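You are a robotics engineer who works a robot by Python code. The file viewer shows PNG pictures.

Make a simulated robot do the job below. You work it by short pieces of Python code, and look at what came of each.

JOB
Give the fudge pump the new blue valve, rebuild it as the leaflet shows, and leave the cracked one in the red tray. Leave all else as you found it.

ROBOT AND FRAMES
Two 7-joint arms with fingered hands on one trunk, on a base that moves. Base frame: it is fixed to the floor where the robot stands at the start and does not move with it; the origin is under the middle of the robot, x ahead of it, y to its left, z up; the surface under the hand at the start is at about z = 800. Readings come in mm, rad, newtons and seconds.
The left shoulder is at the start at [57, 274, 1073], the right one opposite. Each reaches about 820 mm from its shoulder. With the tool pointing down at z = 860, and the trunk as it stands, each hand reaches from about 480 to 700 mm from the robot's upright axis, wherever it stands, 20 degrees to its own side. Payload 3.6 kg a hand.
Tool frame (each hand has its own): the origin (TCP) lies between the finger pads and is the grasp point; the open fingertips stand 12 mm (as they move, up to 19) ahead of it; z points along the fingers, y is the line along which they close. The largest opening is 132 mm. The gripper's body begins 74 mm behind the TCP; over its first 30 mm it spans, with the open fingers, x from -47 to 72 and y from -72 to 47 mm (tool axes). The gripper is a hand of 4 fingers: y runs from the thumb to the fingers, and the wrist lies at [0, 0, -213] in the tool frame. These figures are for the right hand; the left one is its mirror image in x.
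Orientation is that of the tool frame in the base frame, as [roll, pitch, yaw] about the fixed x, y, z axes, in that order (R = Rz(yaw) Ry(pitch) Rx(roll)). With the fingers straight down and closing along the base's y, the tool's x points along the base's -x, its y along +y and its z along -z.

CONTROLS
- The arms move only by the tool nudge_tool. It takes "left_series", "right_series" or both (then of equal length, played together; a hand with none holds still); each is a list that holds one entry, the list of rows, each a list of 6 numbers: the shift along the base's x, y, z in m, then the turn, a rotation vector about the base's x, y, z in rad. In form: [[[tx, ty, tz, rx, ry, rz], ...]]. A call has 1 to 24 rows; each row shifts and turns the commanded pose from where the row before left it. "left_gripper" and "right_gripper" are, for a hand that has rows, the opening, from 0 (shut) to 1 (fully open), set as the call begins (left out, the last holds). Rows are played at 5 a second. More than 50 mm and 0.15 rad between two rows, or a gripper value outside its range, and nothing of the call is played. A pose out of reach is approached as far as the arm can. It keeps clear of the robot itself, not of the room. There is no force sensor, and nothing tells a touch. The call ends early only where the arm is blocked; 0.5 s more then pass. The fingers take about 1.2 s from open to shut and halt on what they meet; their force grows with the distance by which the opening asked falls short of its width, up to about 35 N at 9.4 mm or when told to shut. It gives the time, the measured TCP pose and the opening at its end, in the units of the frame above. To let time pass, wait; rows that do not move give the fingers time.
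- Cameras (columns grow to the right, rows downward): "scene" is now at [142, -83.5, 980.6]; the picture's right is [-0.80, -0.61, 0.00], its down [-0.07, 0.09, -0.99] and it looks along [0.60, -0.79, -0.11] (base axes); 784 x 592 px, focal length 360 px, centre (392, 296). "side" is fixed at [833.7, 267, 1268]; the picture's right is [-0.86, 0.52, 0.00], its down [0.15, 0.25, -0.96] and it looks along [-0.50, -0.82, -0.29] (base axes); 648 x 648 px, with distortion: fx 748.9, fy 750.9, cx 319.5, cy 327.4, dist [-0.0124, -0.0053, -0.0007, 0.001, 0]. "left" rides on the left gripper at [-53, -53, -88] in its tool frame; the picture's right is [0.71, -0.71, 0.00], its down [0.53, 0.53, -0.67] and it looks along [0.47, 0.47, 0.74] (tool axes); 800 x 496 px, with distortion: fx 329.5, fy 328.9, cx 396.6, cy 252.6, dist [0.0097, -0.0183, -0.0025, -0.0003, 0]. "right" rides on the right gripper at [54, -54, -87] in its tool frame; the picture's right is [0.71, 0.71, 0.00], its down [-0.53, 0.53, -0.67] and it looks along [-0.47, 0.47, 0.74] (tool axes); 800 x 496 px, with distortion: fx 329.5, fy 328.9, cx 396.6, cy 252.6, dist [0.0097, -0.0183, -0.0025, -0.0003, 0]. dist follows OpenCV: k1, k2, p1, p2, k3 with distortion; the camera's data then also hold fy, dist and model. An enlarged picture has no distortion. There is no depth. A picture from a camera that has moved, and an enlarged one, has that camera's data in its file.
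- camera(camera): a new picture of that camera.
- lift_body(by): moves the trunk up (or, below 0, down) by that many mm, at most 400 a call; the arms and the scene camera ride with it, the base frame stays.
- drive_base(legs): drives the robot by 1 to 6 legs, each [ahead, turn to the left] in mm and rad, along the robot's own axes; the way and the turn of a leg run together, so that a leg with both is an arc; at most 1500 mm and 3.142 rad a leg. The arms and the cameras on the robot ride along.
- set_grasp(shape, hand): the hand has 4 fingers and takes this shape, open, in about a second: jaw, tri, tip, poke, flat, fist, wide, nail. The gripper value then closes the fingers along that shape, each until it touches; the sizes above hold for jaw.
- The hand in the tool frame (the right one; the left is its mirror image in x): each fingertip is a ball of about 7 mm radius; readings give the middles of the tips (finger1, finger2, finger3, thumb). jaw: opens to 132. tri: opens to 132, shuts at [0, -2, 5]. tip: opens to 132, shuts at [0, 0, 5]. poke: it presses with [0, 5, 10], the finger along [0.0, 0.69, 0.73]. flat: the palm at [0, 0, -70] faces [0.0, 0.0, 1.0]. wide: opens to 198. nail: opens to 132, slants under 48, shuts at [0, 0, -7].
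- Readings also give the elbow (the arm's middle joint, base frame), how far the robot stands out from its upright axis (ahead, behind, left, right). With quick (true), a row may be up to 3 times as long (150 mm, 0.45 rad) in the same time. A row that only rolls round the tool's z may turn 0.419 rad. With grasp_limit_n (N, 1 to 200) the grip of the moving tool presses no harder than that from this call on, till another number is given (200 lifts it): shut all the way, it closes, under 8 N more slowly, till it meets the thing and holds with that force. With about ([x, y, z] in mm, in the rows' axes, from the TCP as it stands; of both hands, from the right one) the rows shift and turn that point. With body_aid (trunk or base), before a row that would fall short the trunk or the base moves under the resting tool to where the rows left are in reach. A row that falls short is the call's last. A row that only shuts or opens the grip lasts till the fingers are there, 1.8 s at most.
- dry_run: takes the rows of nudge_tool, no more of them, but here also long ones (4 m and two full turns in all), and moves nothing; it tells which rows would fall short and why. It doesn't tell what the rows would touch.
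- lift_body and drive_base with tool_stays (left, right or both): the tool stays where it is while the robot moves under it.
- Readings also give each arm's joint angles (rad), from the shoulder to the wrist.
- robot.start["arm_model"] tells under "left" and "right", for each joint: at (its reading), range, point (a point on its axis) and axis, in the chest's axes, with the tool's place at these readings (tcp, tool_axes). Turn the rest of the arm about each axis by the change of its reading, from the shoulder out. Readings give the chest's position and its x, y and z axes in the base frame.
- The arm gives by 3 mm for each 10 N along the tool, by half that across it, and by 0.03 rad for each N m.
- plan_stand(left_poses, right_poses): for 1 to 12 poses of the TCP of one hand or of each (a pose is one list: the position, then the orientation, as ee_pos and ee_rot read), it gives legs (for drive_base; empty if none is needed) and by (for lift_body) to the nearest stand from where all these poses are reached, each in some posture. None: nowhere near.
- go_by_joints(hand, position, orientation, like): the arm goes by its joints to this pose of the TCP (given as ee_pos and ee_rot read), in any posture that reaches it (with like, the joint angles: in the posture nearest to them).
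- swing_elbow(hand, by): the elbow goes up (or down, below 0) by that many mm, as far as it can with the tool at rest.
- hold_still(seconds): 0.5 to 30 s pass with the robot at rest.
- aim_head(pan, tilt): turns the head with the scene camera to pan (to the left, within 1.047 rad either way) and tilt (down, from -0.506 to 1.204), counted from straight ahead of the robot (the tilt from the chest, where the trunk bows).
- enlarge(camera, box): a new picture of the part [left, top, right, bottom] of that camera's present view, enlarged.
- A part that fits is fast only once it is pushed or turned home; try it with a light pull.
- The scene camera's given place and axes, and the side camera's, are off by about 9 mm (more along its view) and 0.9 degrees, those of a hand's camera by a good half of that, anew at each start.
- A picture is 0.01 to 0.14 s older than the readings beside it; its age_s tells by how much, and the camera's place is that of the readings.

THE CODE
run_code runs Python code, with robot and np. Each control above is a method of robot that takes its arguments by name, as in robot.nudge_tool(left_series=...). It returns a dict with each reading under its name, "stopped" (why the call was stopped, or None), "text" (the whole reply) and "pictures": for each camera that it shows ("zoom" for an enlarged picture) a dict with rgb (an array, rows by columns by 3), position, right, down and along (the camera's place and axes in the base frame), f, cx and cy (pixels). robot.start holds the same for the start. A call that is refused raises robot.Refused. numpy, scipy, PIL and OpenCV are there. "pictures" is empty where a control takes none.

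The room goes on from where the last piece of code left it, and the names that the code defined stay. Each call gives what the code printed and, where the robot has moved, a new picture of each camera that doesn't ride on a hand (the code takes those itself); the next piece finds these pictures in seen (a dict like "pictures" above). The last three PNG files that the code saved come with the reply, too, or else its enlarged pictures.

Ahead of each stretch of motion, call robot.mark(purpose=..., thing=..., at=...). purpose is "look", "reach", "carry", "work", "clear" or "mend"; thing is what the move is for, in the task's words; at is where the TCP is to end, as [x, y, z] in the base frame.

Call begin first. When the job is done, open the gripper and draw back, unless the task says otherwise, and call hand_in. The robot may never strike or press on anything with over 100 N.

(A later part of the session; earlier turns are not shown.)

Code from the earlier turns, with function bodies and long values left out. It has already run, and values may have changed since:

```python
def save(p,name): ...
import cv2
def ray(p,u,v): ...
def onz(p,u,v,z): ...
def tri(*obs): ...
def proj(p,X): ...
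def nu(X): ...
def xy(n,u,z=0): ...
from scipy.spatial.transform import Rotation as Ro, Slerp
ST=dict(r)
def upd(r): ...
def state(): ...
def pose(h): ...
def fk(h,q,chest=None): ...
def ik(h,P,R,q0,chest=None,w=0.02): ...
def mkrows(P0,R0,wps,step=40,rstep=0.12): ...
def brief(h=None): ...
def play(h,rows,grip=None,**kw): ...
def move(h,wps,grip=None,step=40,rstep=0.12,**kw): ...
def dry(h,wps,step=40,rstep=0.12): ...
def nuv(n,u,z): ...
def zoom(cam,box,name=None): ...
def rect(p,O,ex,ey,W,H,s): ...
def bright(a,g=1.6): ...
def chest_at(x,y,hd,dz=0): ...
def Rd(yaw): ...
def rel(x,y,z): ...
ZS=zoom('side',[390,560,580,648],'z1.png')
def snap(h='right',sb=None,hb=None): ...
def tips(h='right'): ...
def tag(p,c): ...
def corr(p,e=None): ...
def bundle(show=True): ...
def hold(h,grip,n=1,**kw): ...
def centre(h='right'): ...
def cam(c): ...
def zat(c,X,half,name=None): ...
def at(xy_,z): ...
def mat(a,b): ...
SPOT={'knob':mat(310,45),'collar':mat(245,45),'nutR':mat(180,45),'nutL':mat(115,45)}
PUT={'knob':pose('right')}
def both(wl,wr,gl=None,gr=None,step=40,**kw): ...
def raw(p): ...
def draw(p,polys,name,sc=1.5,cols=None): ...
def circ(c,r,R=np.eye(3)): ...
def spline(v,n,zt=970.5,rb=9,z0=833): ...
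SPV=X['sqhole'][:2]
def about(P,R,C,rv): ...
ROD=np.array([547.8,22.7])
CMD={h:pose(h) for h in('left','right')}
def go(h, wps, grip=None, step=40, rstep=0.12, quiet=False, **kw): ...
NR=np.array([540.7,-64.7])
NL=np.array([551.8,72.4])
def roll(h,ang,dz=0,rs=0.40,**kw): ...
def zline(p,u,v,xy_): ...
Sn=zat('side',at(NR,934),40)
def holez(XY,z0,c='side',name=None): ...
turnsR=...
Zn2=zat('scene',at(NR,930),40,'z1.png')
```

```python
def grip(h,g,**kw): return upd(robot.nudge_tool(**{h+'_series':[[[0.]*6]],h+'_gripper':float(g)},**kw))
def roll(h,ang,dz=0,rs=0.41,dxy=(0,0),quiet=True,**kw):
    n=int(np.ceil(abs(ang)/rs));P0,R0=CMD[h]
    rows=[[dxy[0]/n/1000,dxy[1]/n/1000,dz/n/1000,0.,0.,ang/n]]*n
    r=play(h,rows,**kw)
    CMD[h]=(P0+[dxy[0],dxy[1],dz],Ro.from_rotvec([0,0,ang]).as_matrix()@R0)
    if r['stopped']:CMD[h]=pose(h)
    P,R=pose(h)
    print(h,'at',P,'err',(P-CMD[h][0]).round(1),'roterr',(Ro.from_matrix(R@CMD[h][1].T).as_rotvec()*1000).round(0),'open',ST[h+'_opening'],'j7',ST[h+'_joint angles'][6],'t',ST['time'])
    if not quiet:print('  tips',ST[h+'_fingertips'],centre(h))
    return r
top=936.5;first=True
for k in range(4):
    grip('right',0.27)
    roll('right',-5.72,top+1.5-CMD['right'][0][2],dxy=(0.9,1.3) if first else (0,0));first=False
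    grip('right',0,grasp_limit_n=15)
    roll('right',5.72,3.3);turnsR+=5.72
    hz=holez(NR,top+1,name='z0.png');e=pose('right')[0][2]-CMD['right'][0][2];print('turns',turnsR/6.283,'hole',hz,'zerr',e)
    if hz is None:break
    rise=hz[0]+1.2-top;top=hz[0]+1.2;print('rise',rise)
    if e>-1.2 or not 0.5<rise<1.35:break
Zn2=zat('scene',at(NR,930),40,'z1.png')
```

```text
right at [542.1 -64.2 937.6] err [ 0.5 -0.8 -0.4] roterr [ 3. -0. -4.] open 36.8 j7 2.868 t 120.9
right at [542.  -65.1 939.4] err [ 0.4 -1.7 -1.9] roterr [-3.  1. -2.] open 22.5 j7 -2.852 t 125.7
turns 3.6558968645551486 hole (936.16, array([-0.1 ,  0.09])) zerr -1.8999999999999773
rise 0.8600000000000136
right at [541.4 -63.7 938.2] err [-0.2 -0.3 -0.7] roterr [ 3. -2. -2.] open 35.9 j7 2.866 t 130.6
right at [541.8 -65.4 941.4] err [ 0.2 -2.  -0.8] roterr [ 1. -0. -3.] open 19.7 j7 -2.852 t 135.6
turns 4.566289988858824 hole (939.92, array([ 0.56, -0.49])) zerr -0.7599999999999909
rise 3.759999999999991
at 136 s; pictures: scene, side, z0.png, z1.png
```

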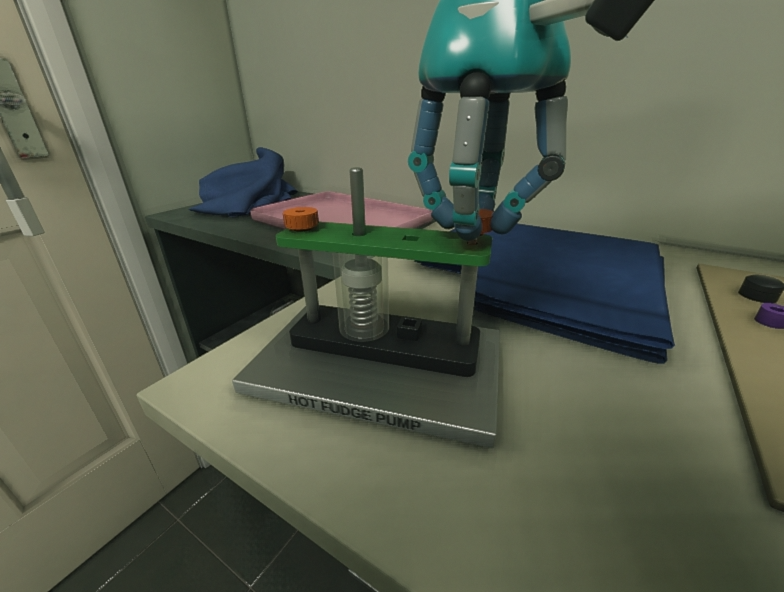

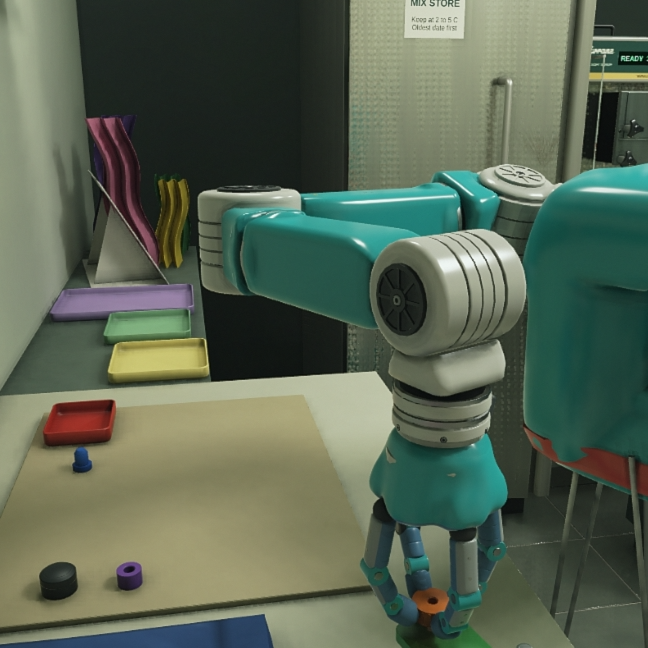

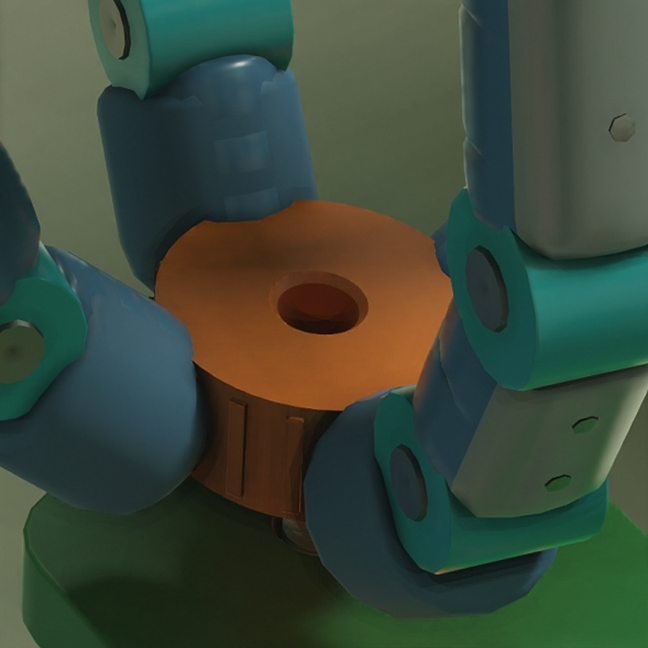

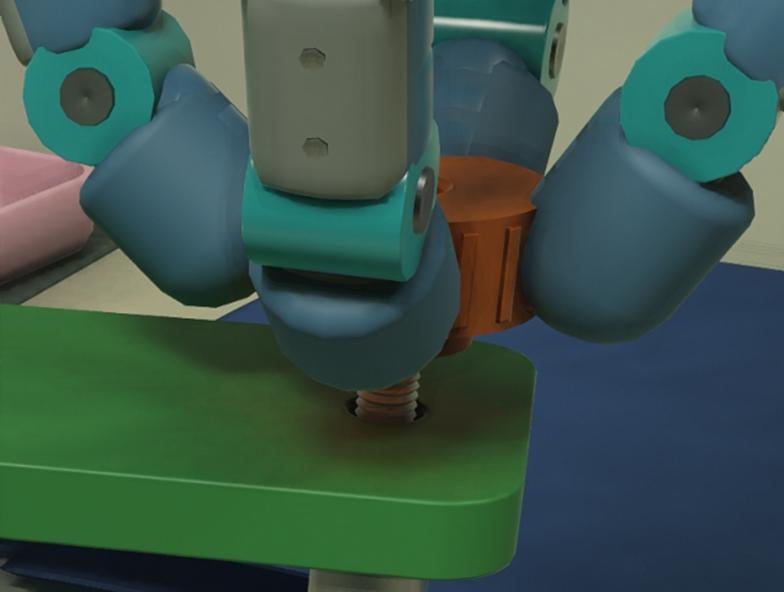

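```python
def yaw_of(R): return np.arctan2(R[1,1],R[0,1])-np.pi/2
PS=yaw_of(CMD['right'][1])%(2*np.pi);print(PS)
K=SPOT['nutR']
robot.mark(purpose="carry",thing="right nut",at=list(at(K,822.5)))
wps=[(at(NR,960),Rd(PS),12),([555,-150,950],Rd(PS-0.8),30),(at(K+[-8,35],880),Rd(PS-2.3),30),(at(K,845),Rd(PS-2.6),25),(at(K,824),Rd(PS-2.6),8)]
try: go('right',wps,rstep=0.28)
except robot.Refused as e:
    print(e);go('right',wps,rstep=0.14)
print(ST['right_fingertips'])
Sk=zat('side',at(K,820),40,'z0.png');Zs=zat('scene',at(NR,925),35,'z1.png');Ss=zat('side',at(NR,925),30,'z2.png')
```

```text
6.049999999999999
row 3 steps farther than a row can; nothing moved
right at [ 599.5 -352.7  822.6] err [-0.6 -1.2 -1.4] roterr(mrad) [-4.  2.  1.] open 19.7 j7 -0.862 t 141.6
[[17.7, 0.1, 3.7], [1.0, 17.3, 5.0], [-16.2, 0.1, 4.6], [-0.6, -15.7, 5.1]]
at 142 s; pictures: scene, side, z0.png, z1.png, z2.png
```

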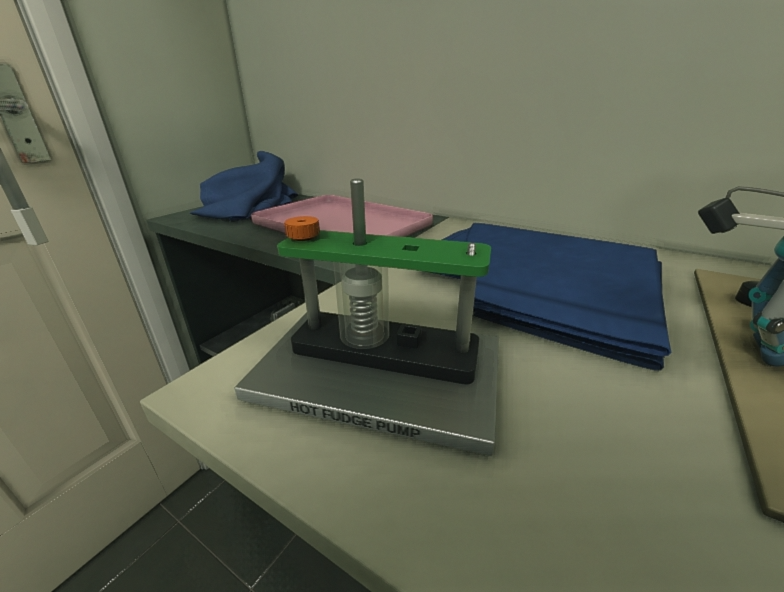

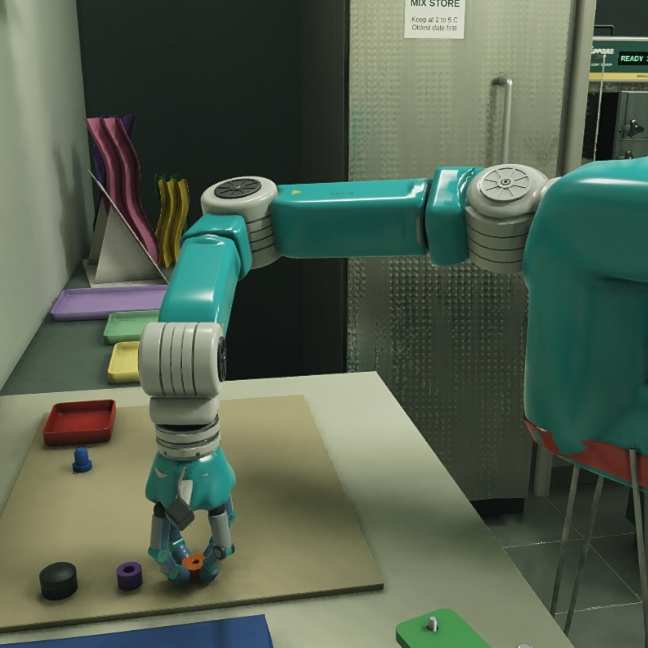

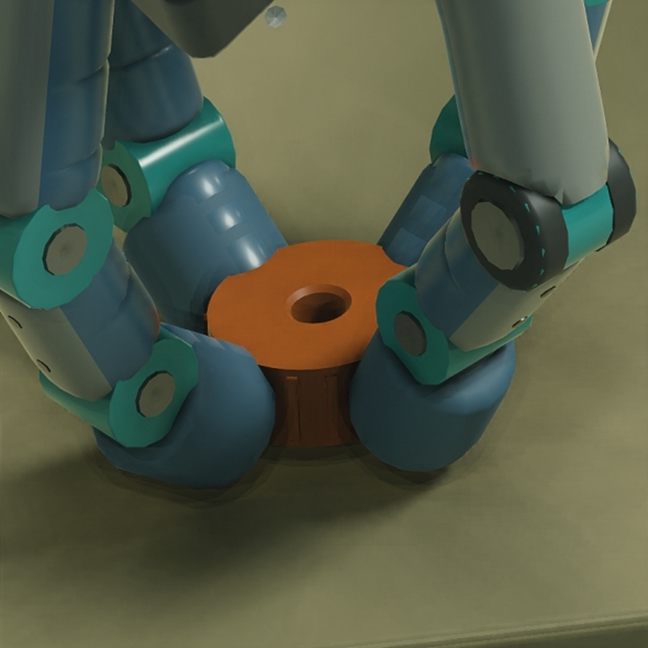

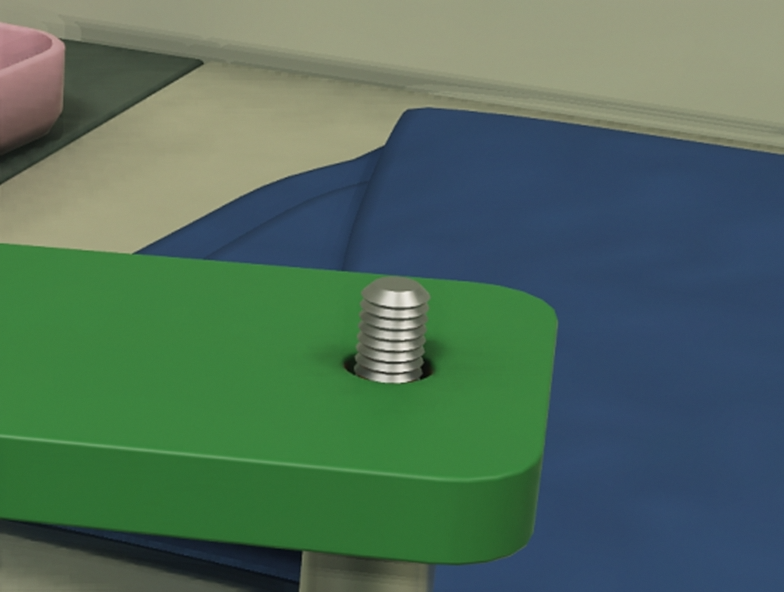

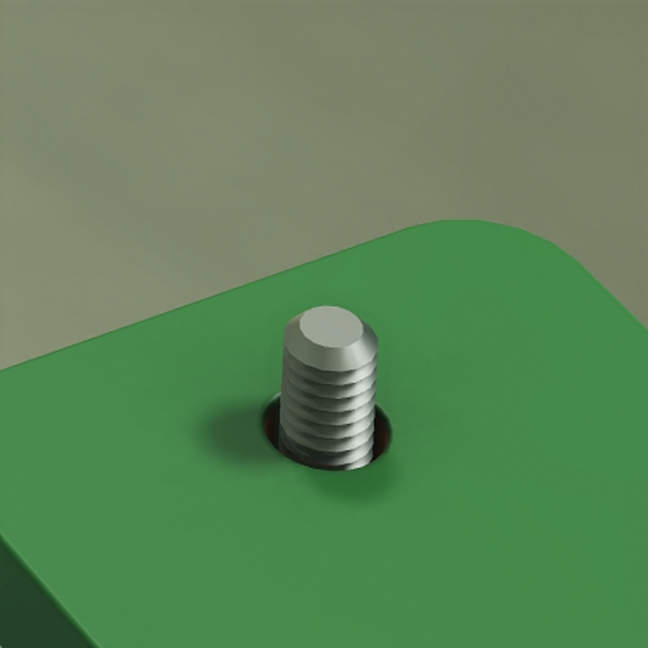

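```python
print('stud',tri((Zs,396,283),(Ss,331.5,327)),'hole',tri((Zs,389,367),(Ss,327.5,428)))
robot.mark(purpose="clear",thing="right nut",at=list(at(K,850)))
grip('right',0.29);PUT['nutR']=pose('right')
PS=yaw_of(CMD['right'][1])%(2*np.pi);print(PS)
robot.mark(purpose="reach",thing="left nut",at=list(at(NL,935.5)))
# rod lies at this bearing from the left nut
BR=np.arctan2(*(ROD-NL)[::-1]);print('bearing',BR)
# fingers along tool y (bearing PS+pi/2): start 0.32 rad past the rod, anticlockwise
PS0=(BR+0.32-np.pi/2)%np.pi;print(PS0)
go('right',[(at(K,850),Rd(PS),20),([580,-200,990],Rd(PS-0.7))],rstep=0.14)
r=upd(robot.set_grasp(shape='tip',hand='right'));print(ST['right_fingertips'],ST['right_opening'])
go('right',[([555,-20,1025],Rd(PS-1.4)),(at(NL,1015),Rd(PS0),25)],grip=0.29,rstep=0.14)
print(ST['right_fingertips'])
Hn=zat('right',at(NL,934),100);draw(Hn,[circ(at(NL,933.7),13.2),circ(at(NL,933.7),3),circ(at(ROD,968),3)],'z1.png',1)
```

```text
stud (array([540.8, -64.6, 926.4]), [0.0, 0.0]) hole (array([540.6, -64.7, 918.7]), [0.0, 0.0])
3.4499999999999993
bearing -1.6511061205470834
0.239690206247813
right at [ 580.9 -200.5  989.4] err [ 0.9 -0.5 -0.6] roterr(mrad) [-6.  3. -1.] open 38.1 j7 0.199 t 145.2
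[[89.1, -0.5, -4.1], [-0.3, 71.5, 5.2], [-90.3, -0.1, -3.5], [0.5, -70.4, 5.6]] 125.6
right at [ 552.1   72.4 1013. ] err [ 0.3  0.  -2. ] roterr(mrad) [ 0.  0. -2.] open 38.5 j7 2.782 t 150.2
[[94.6, 0.0, -7.8], [-0.4, 25.6, 5.4], [-95.5, -0.5, -8.1], [0.1, -25.5, 5.9]]
at 150 s; pictures: scene, side, z1.png
```

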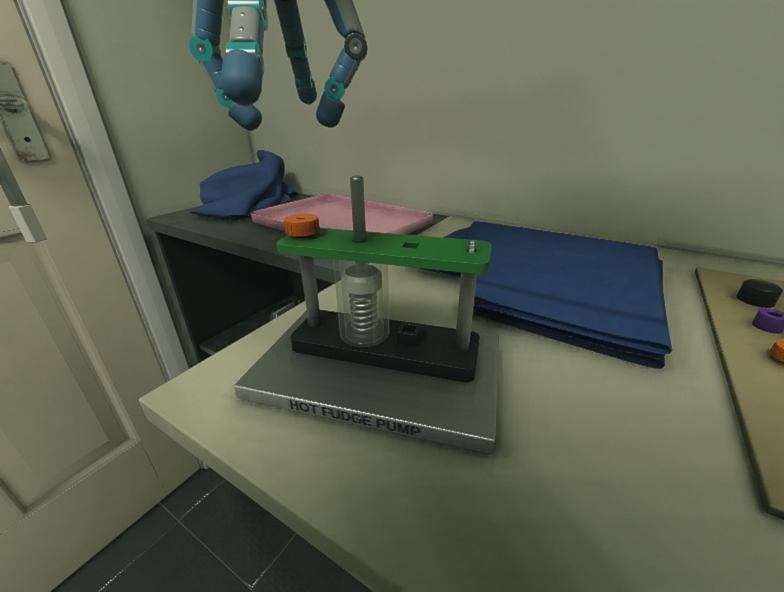

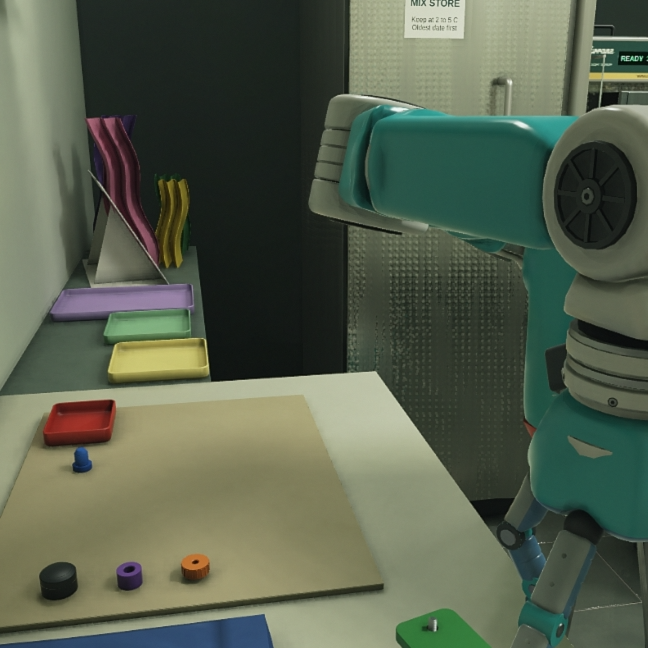

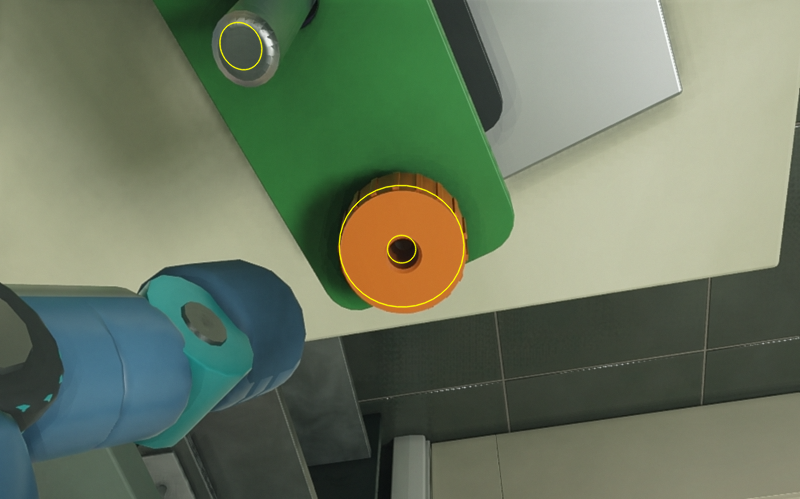

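```python
NL=np.array([551.7,73.0]);NR=np.array([540.7,-64.65]);ROD=np.array([547.8,22.9])
PSA=0.28;SW=2.42
go('right',[(at(NL,965),Rd(PSA),25),(at(NL,935.8),Rd(PSA),12)])
Zt=zat('scene',at(NL,955),80,'z0.png')
hold('right',0,grasp_limit_n=30)
robot.mark(purpose="work",thing="left nut",at=list(at(NL,940)))
Hn=zat('right',at(NL,934),150,'z1.png')
roll('right',1.23,0.2,quiet=False)
Zt=zat('scene',at(NL,955),80,'z2.png')
```

```text
right at [553.   72.7 934. ] err [ 1.3 -0.3 -1.8] roterr(mrad) [ 1. -7. -0.] open 38.5 j7 2.772 t 151.9
right pos [552.4, 71.7, 933.6] rot [-3.142, 0.005, -2.863] open 22.1 q [1.756, 0.197, -1.415, 1.15, -1.414, 1.468, 2.773]
 tips [[85.6, 0.1, -0.8], [0.6, 16.5, 5.2], [-86.7, 0.3, -0.7], [0.5, -15.1, 3.8]] centre [552.7  72.5 933.6]
right at [553.   73.2 933.3] err [ 1.3  0.2 -2.7] roterr [4. 5. 1.] open 22.1 j7 1.534 t 154.7
  tips [[81.0, 0.3, 2.0], [0.6, 16.5, 5.2], [-76.9, -0.2, 4.1], [0.5, -15.1, 3.8]] [552.2  71.2 933.3]
at 155 s; pictures: scene, side, z0.png, z1.png, z2.png
```

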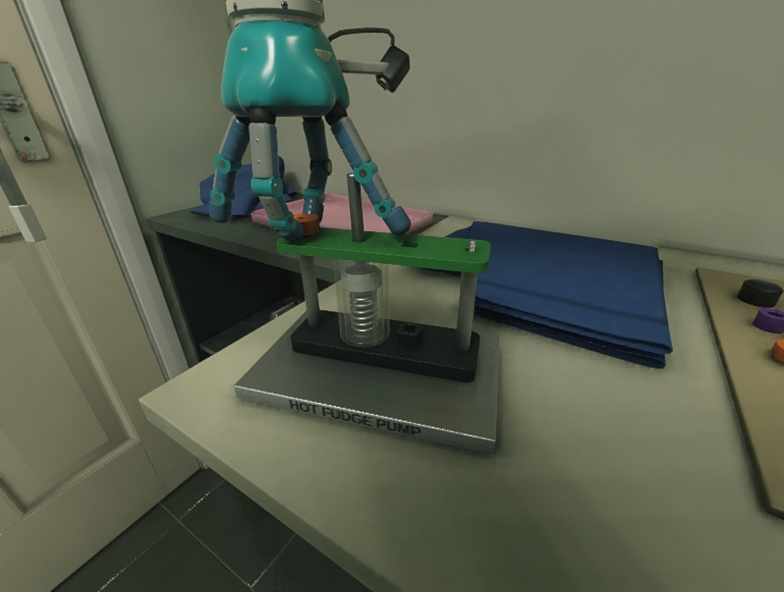

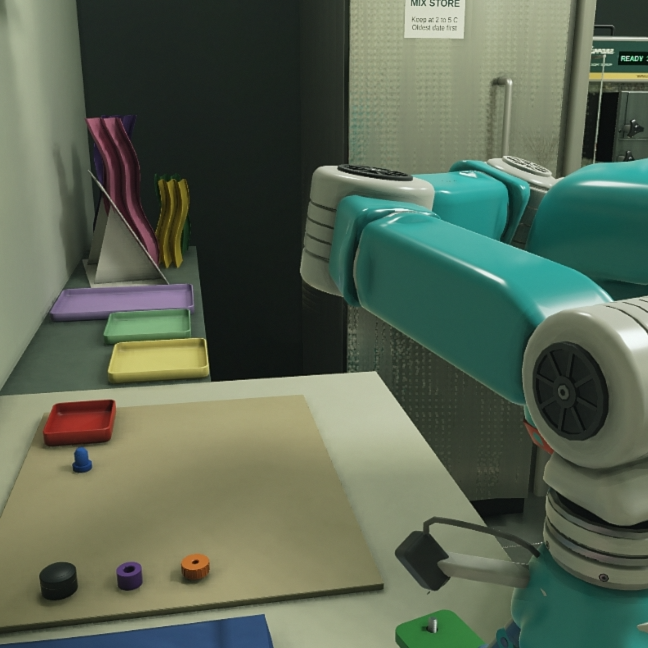

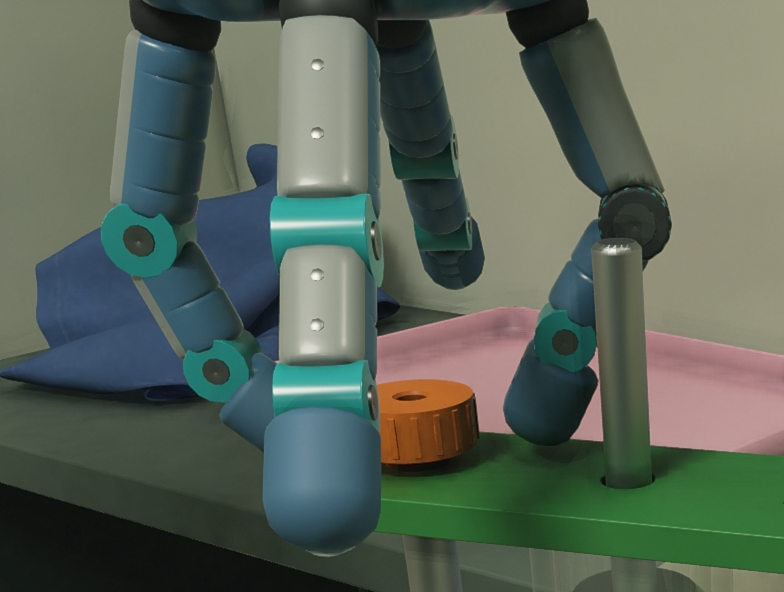

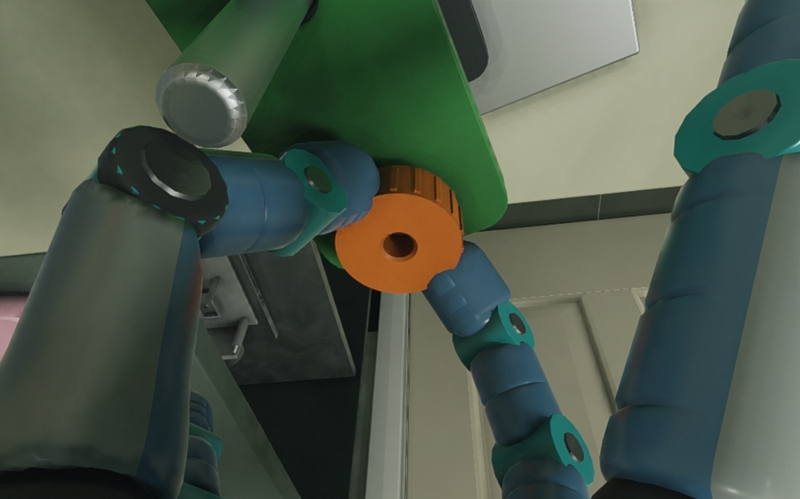

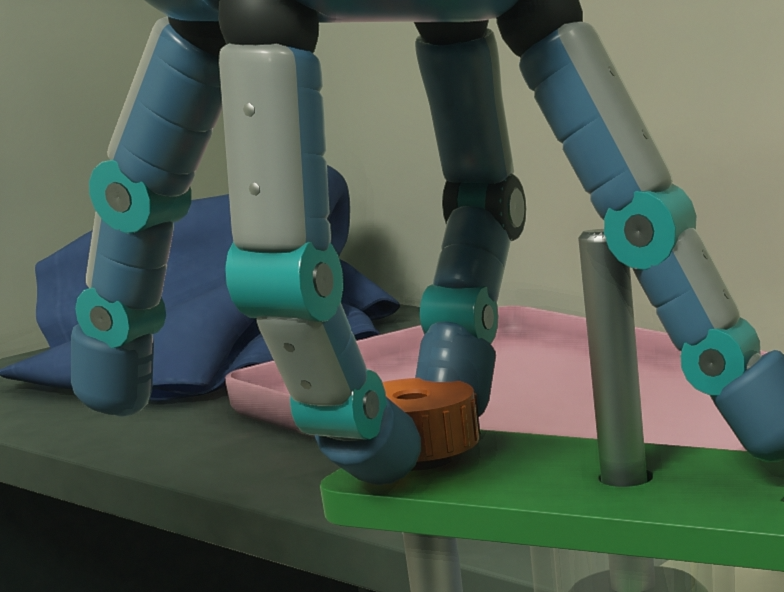

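```python
hold('right',0.11,n=2,grasp_limit_n=200)
Zt=zat('scene',at(NL,955),80,'z2.png')
```

```text
right pos [553.0, 73.2, 933.3] rot [3.136, 0.004, -1.629] open 22.1 q [1.73, 0.194, -1.374, 1.141, -1.445, 1.496, 1.532]
 tips [[81.0, 0.3, 2.0], [0.6, 16.5, 5.2], [-74.8, 0.9, 4.3], [0.5, -15.1, 3.8]] centre [552.1  70.1 933.3]
at 156 s; pictures: scene, side, z2.png
```

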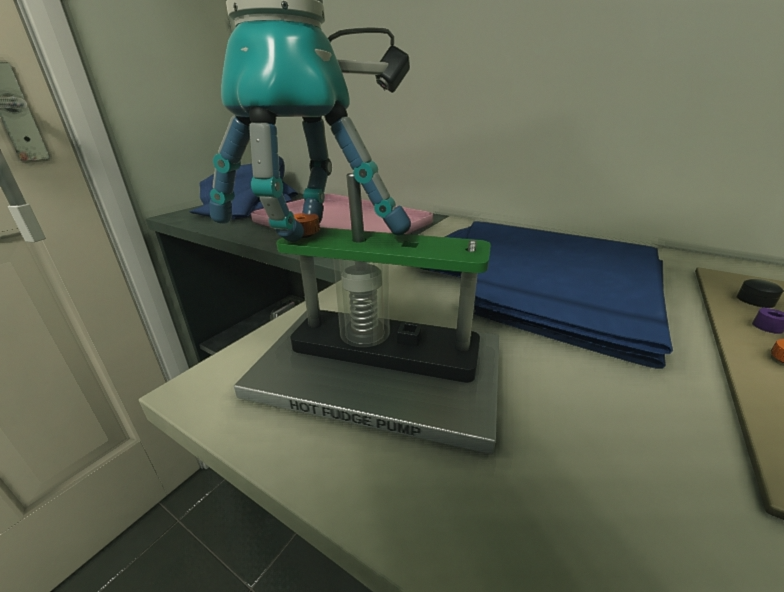

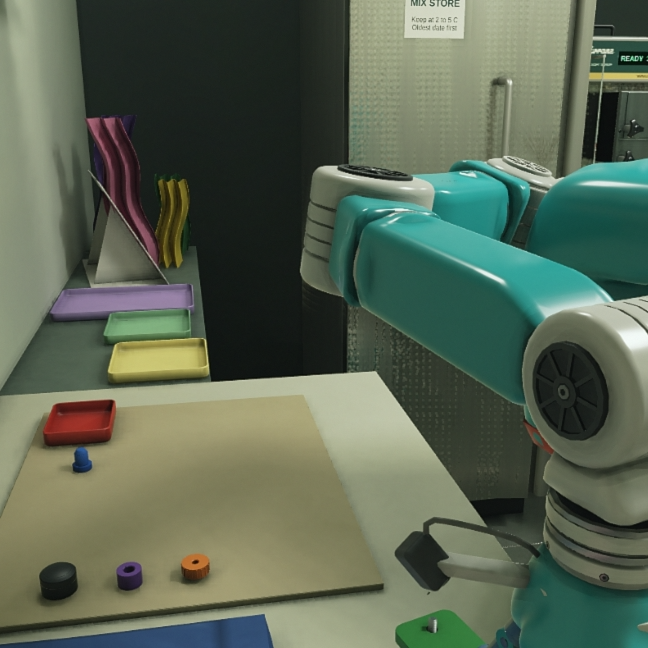

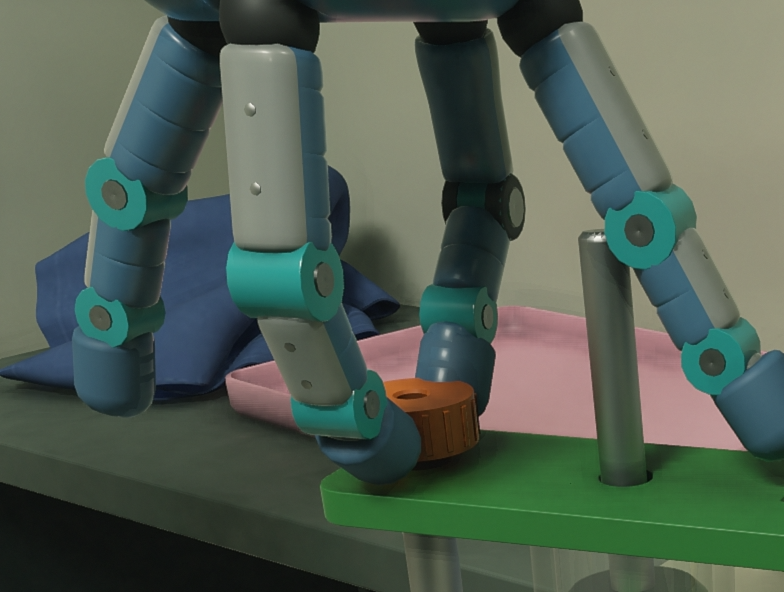

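```python
hold('right',0,n=2,grasp_limit_n=10)
Zt=zat('scene',at(NL,955),80,'z2.png');Hn=zat('right',at(NL,934),60,'z1.png')
```

```text
right pos [552.8, 72.6, 933.7] rot [3.136, 0.004, -1.629] open 21.8 q [1.73, 0.194, -1.374, 1.143, -1.445, 1.497, 1.536]
 tips [[81.0, 0.3, 2.0], [0.6, 16.5, 5.2], [-74.8, 0.9, 4.3], [0.5, -15.6, 5.4]] centre [552.2  69.5 933.7]
at 157 s; pictures: scene, side, z2.png, z1.png
```

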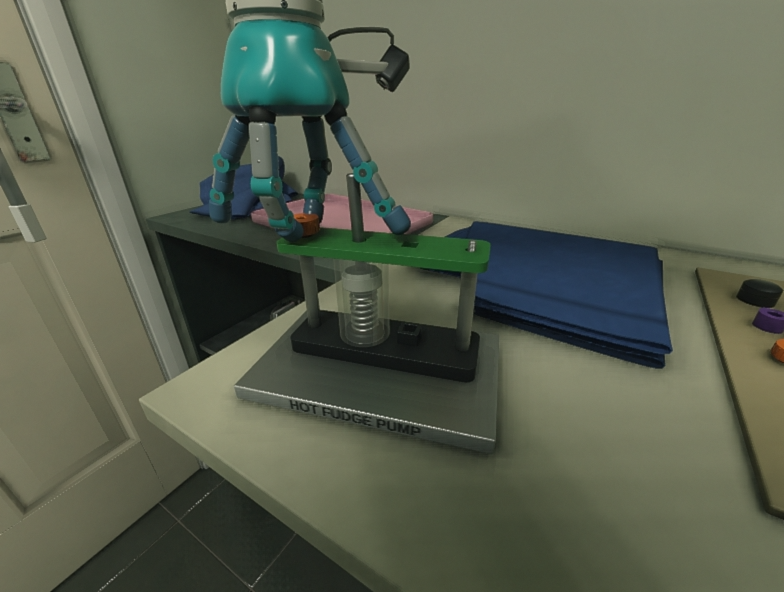

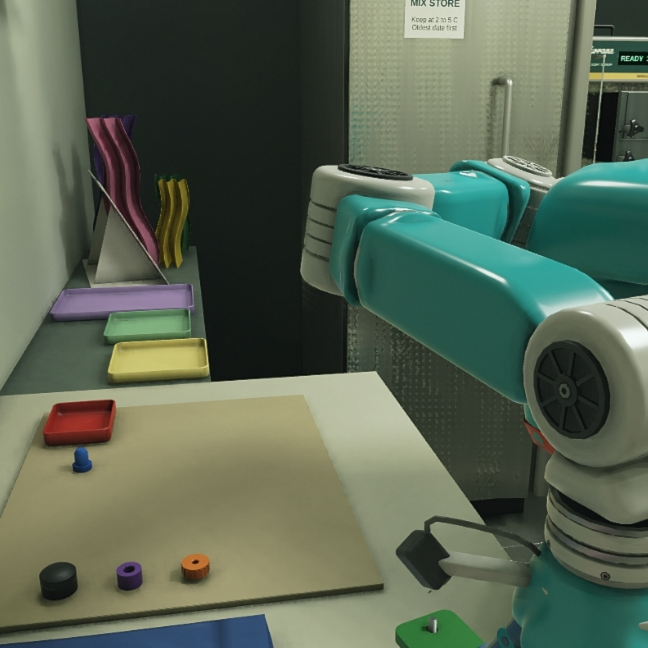

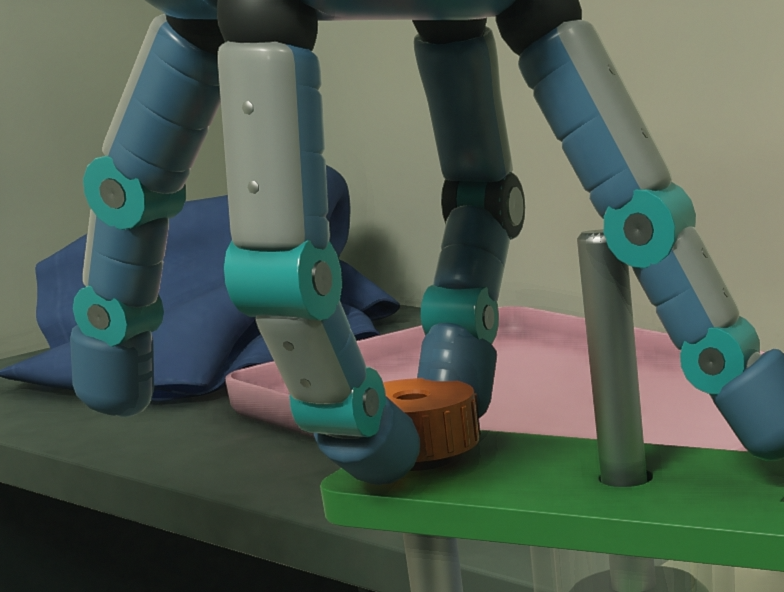

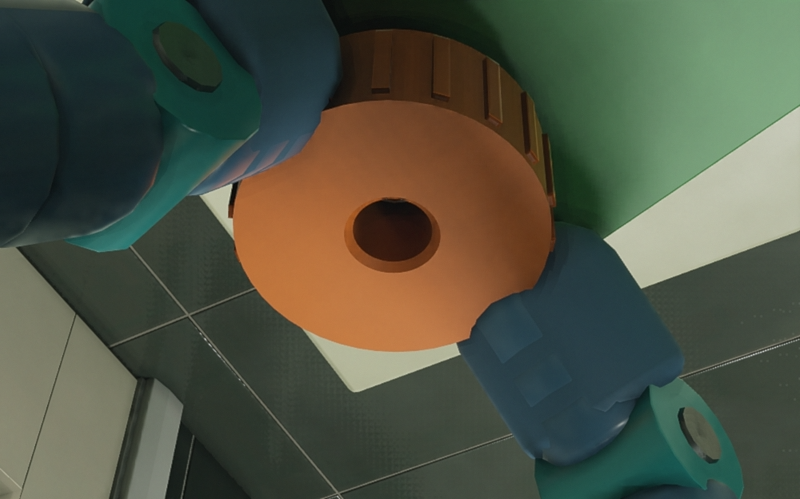

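```python
t0=ST['time']
go('right',[(CMD['right'][0]+[-0.8,0,2.2],None)],grip=0.25,grasp_limit_n=200);print(ST['right_fingertips'],ST['time']-t0)
Zt=zat('scene',at(NL,955),80,'z1.png')
```

```text
right at [551.1  72.  937.1] err [ 0.2 -1.  -1.1] roterr(mrad) [ 5.  8. -1.] open 26.4 j7 1.541 t 157.2
[[81.0, 0.3, 2.0], [-0.1, 18.7, 4.8], [-74.8, 0.9, 4.3], [0.9, -19.8, 4.7]] 0.6999999999999886
at 157 s; pictures: scene, side, z1.png
```

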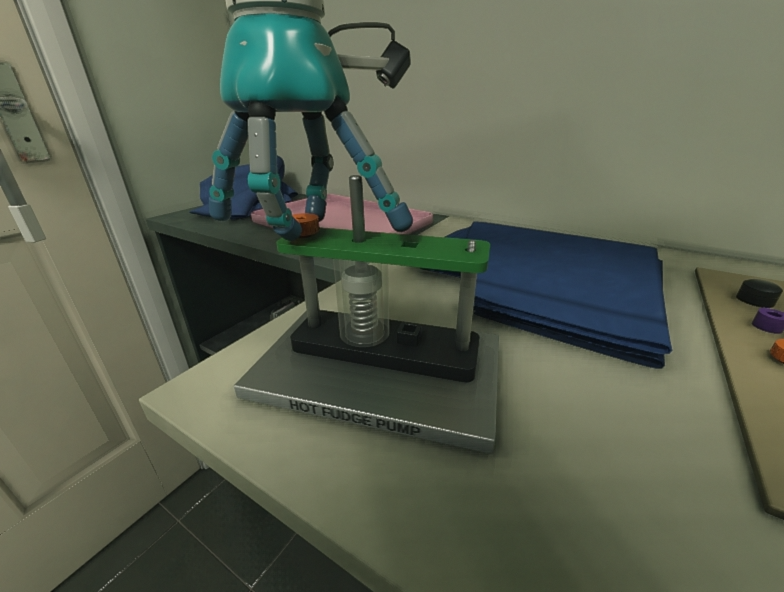

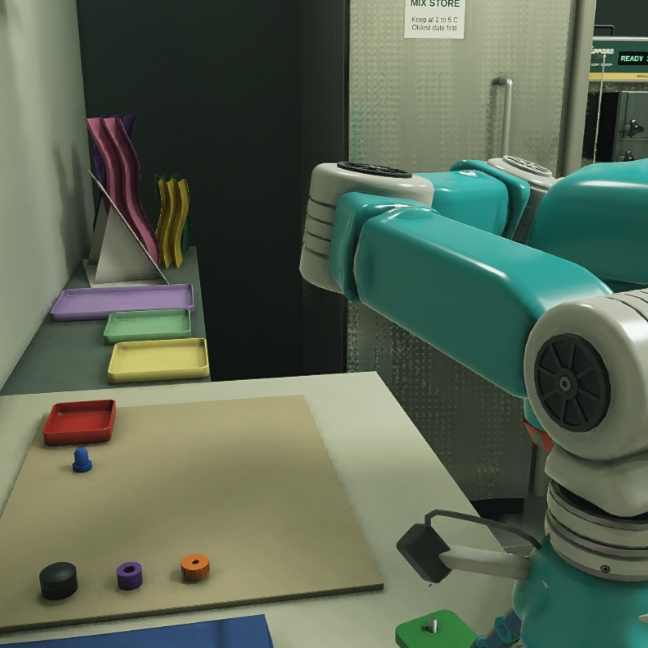

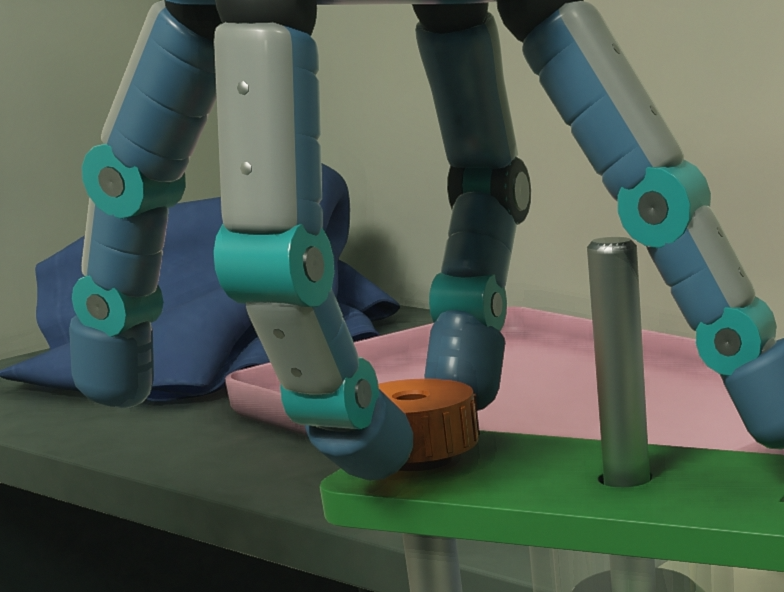

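```python
t0=ST['time']
hold('right',0.28);print(ST['time']-t0)
Zt=zat('scene',at(NL,955),80,'z1.png')
```

```text
right pos [552.1, 72.4, 935.0] rot [3.133, 0.004, -1.633] open 35.5 q [1.733, 0.197, -1.372, 1.148, -1.442, 1.501, 1.541]
 tips [[88.8, -0.1, -3.2], [-0.3, 25.0, 4.6], [-93.4, 0.3, -7.6], [0.0, -25.4, 4.7]] centre [552.4  74.7 935. ]
0.8000000000000114
at 158 s; pictures: scene, side, z1.png
```

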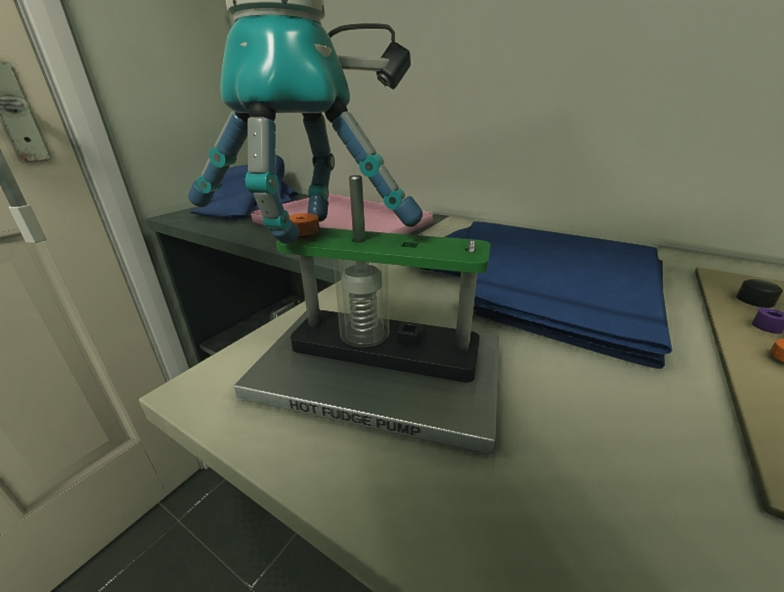

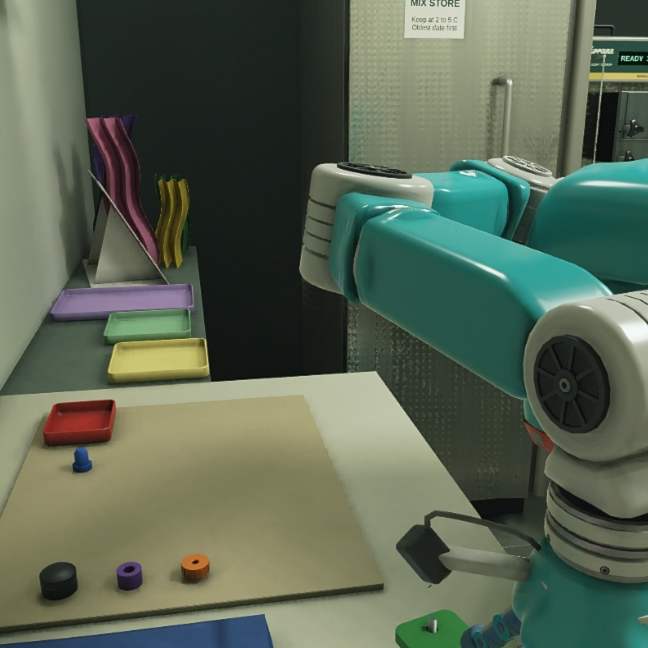

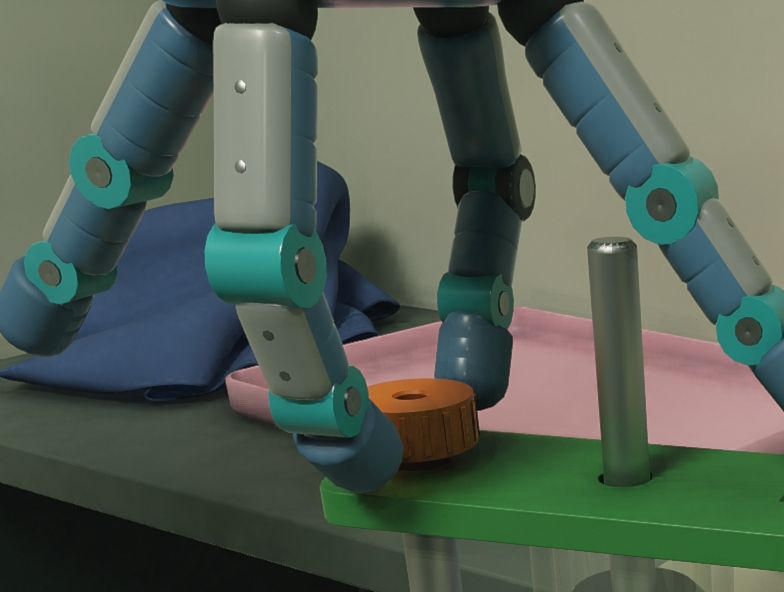

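```python
def stroke(ang,dz,g,pre=2,rs=0.41,**kw):
    h='right';n=int(np.ceil(abs(ang)/rs));P0,R0=CMD[h];e=0.004*np.sign(ang)
    rows=[[0.,0.,0.,0.,0.,e]]*pre+[[0.,0.,dz/n/1000,0.,0.,(ang-e*pre)/n]]*n
    r=play(h,rows,g,**kw)
    CMD[h]=(P0+[0,0,dz],Ro.from_rotvec([0,0,ang]).as_matrix()@R0)
    if r['stopped']:CMD[h]=pose(h)
    P,R=pose(h);ft=np.array(ST['right_fingertips'])
    print('at',P,'err',(P-CMD[h][0]).round(1),'rot',(Ro.from_matrix(R@CMD[h][1].T).as_rotvec()*1000).round(0),'open',ST[h+'_opening'],'j7',ST[h+'_joint angles'][6],'tips',ft[[0,1,2,3],[0,1,0,1]],'t',ST['time'])
    return r
stroke(1.19,0.2,0.15);turnsL=2.42
Ha1=zat('right',at(NL,934),60,'z0.png')
stroke(-2.42,0.3,0.27,pre=4)
Zt0=zat('scene',at(NL,945),50,'z1.png')
stroke(2.42,0.4,0.15);turnsL+=2.42
Zt=zat('scene',at(NL,945),50,'z2.png')
```

```text
at [553.1  72.4 935.5] err [ 2.2 -0.6 -2.9] rot [-3.  2. -0.] open 23.5 j7 0.349 tips [ 85.1  15.3 -84.8 -16.7] t 159.5
at [552.5  72.3 935.4] err [ 1.6 -0.7 -3.3] rot [-2. -3. -1.] open 34.5 j7 2.775 tips [ 95.4  24.1 -92.9 -23.6] t 162.1
at [553.7  73.  936. ] err [ 2.8  0.  -3.1] rot [-2.  5. -1.] open 22.9 j7 0.347 tips [ 79.2  16.1 -83.2 -16.5] t 164.2
at 164 s; pictures: scene, side, z0.png, z1.png, z2.png
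```

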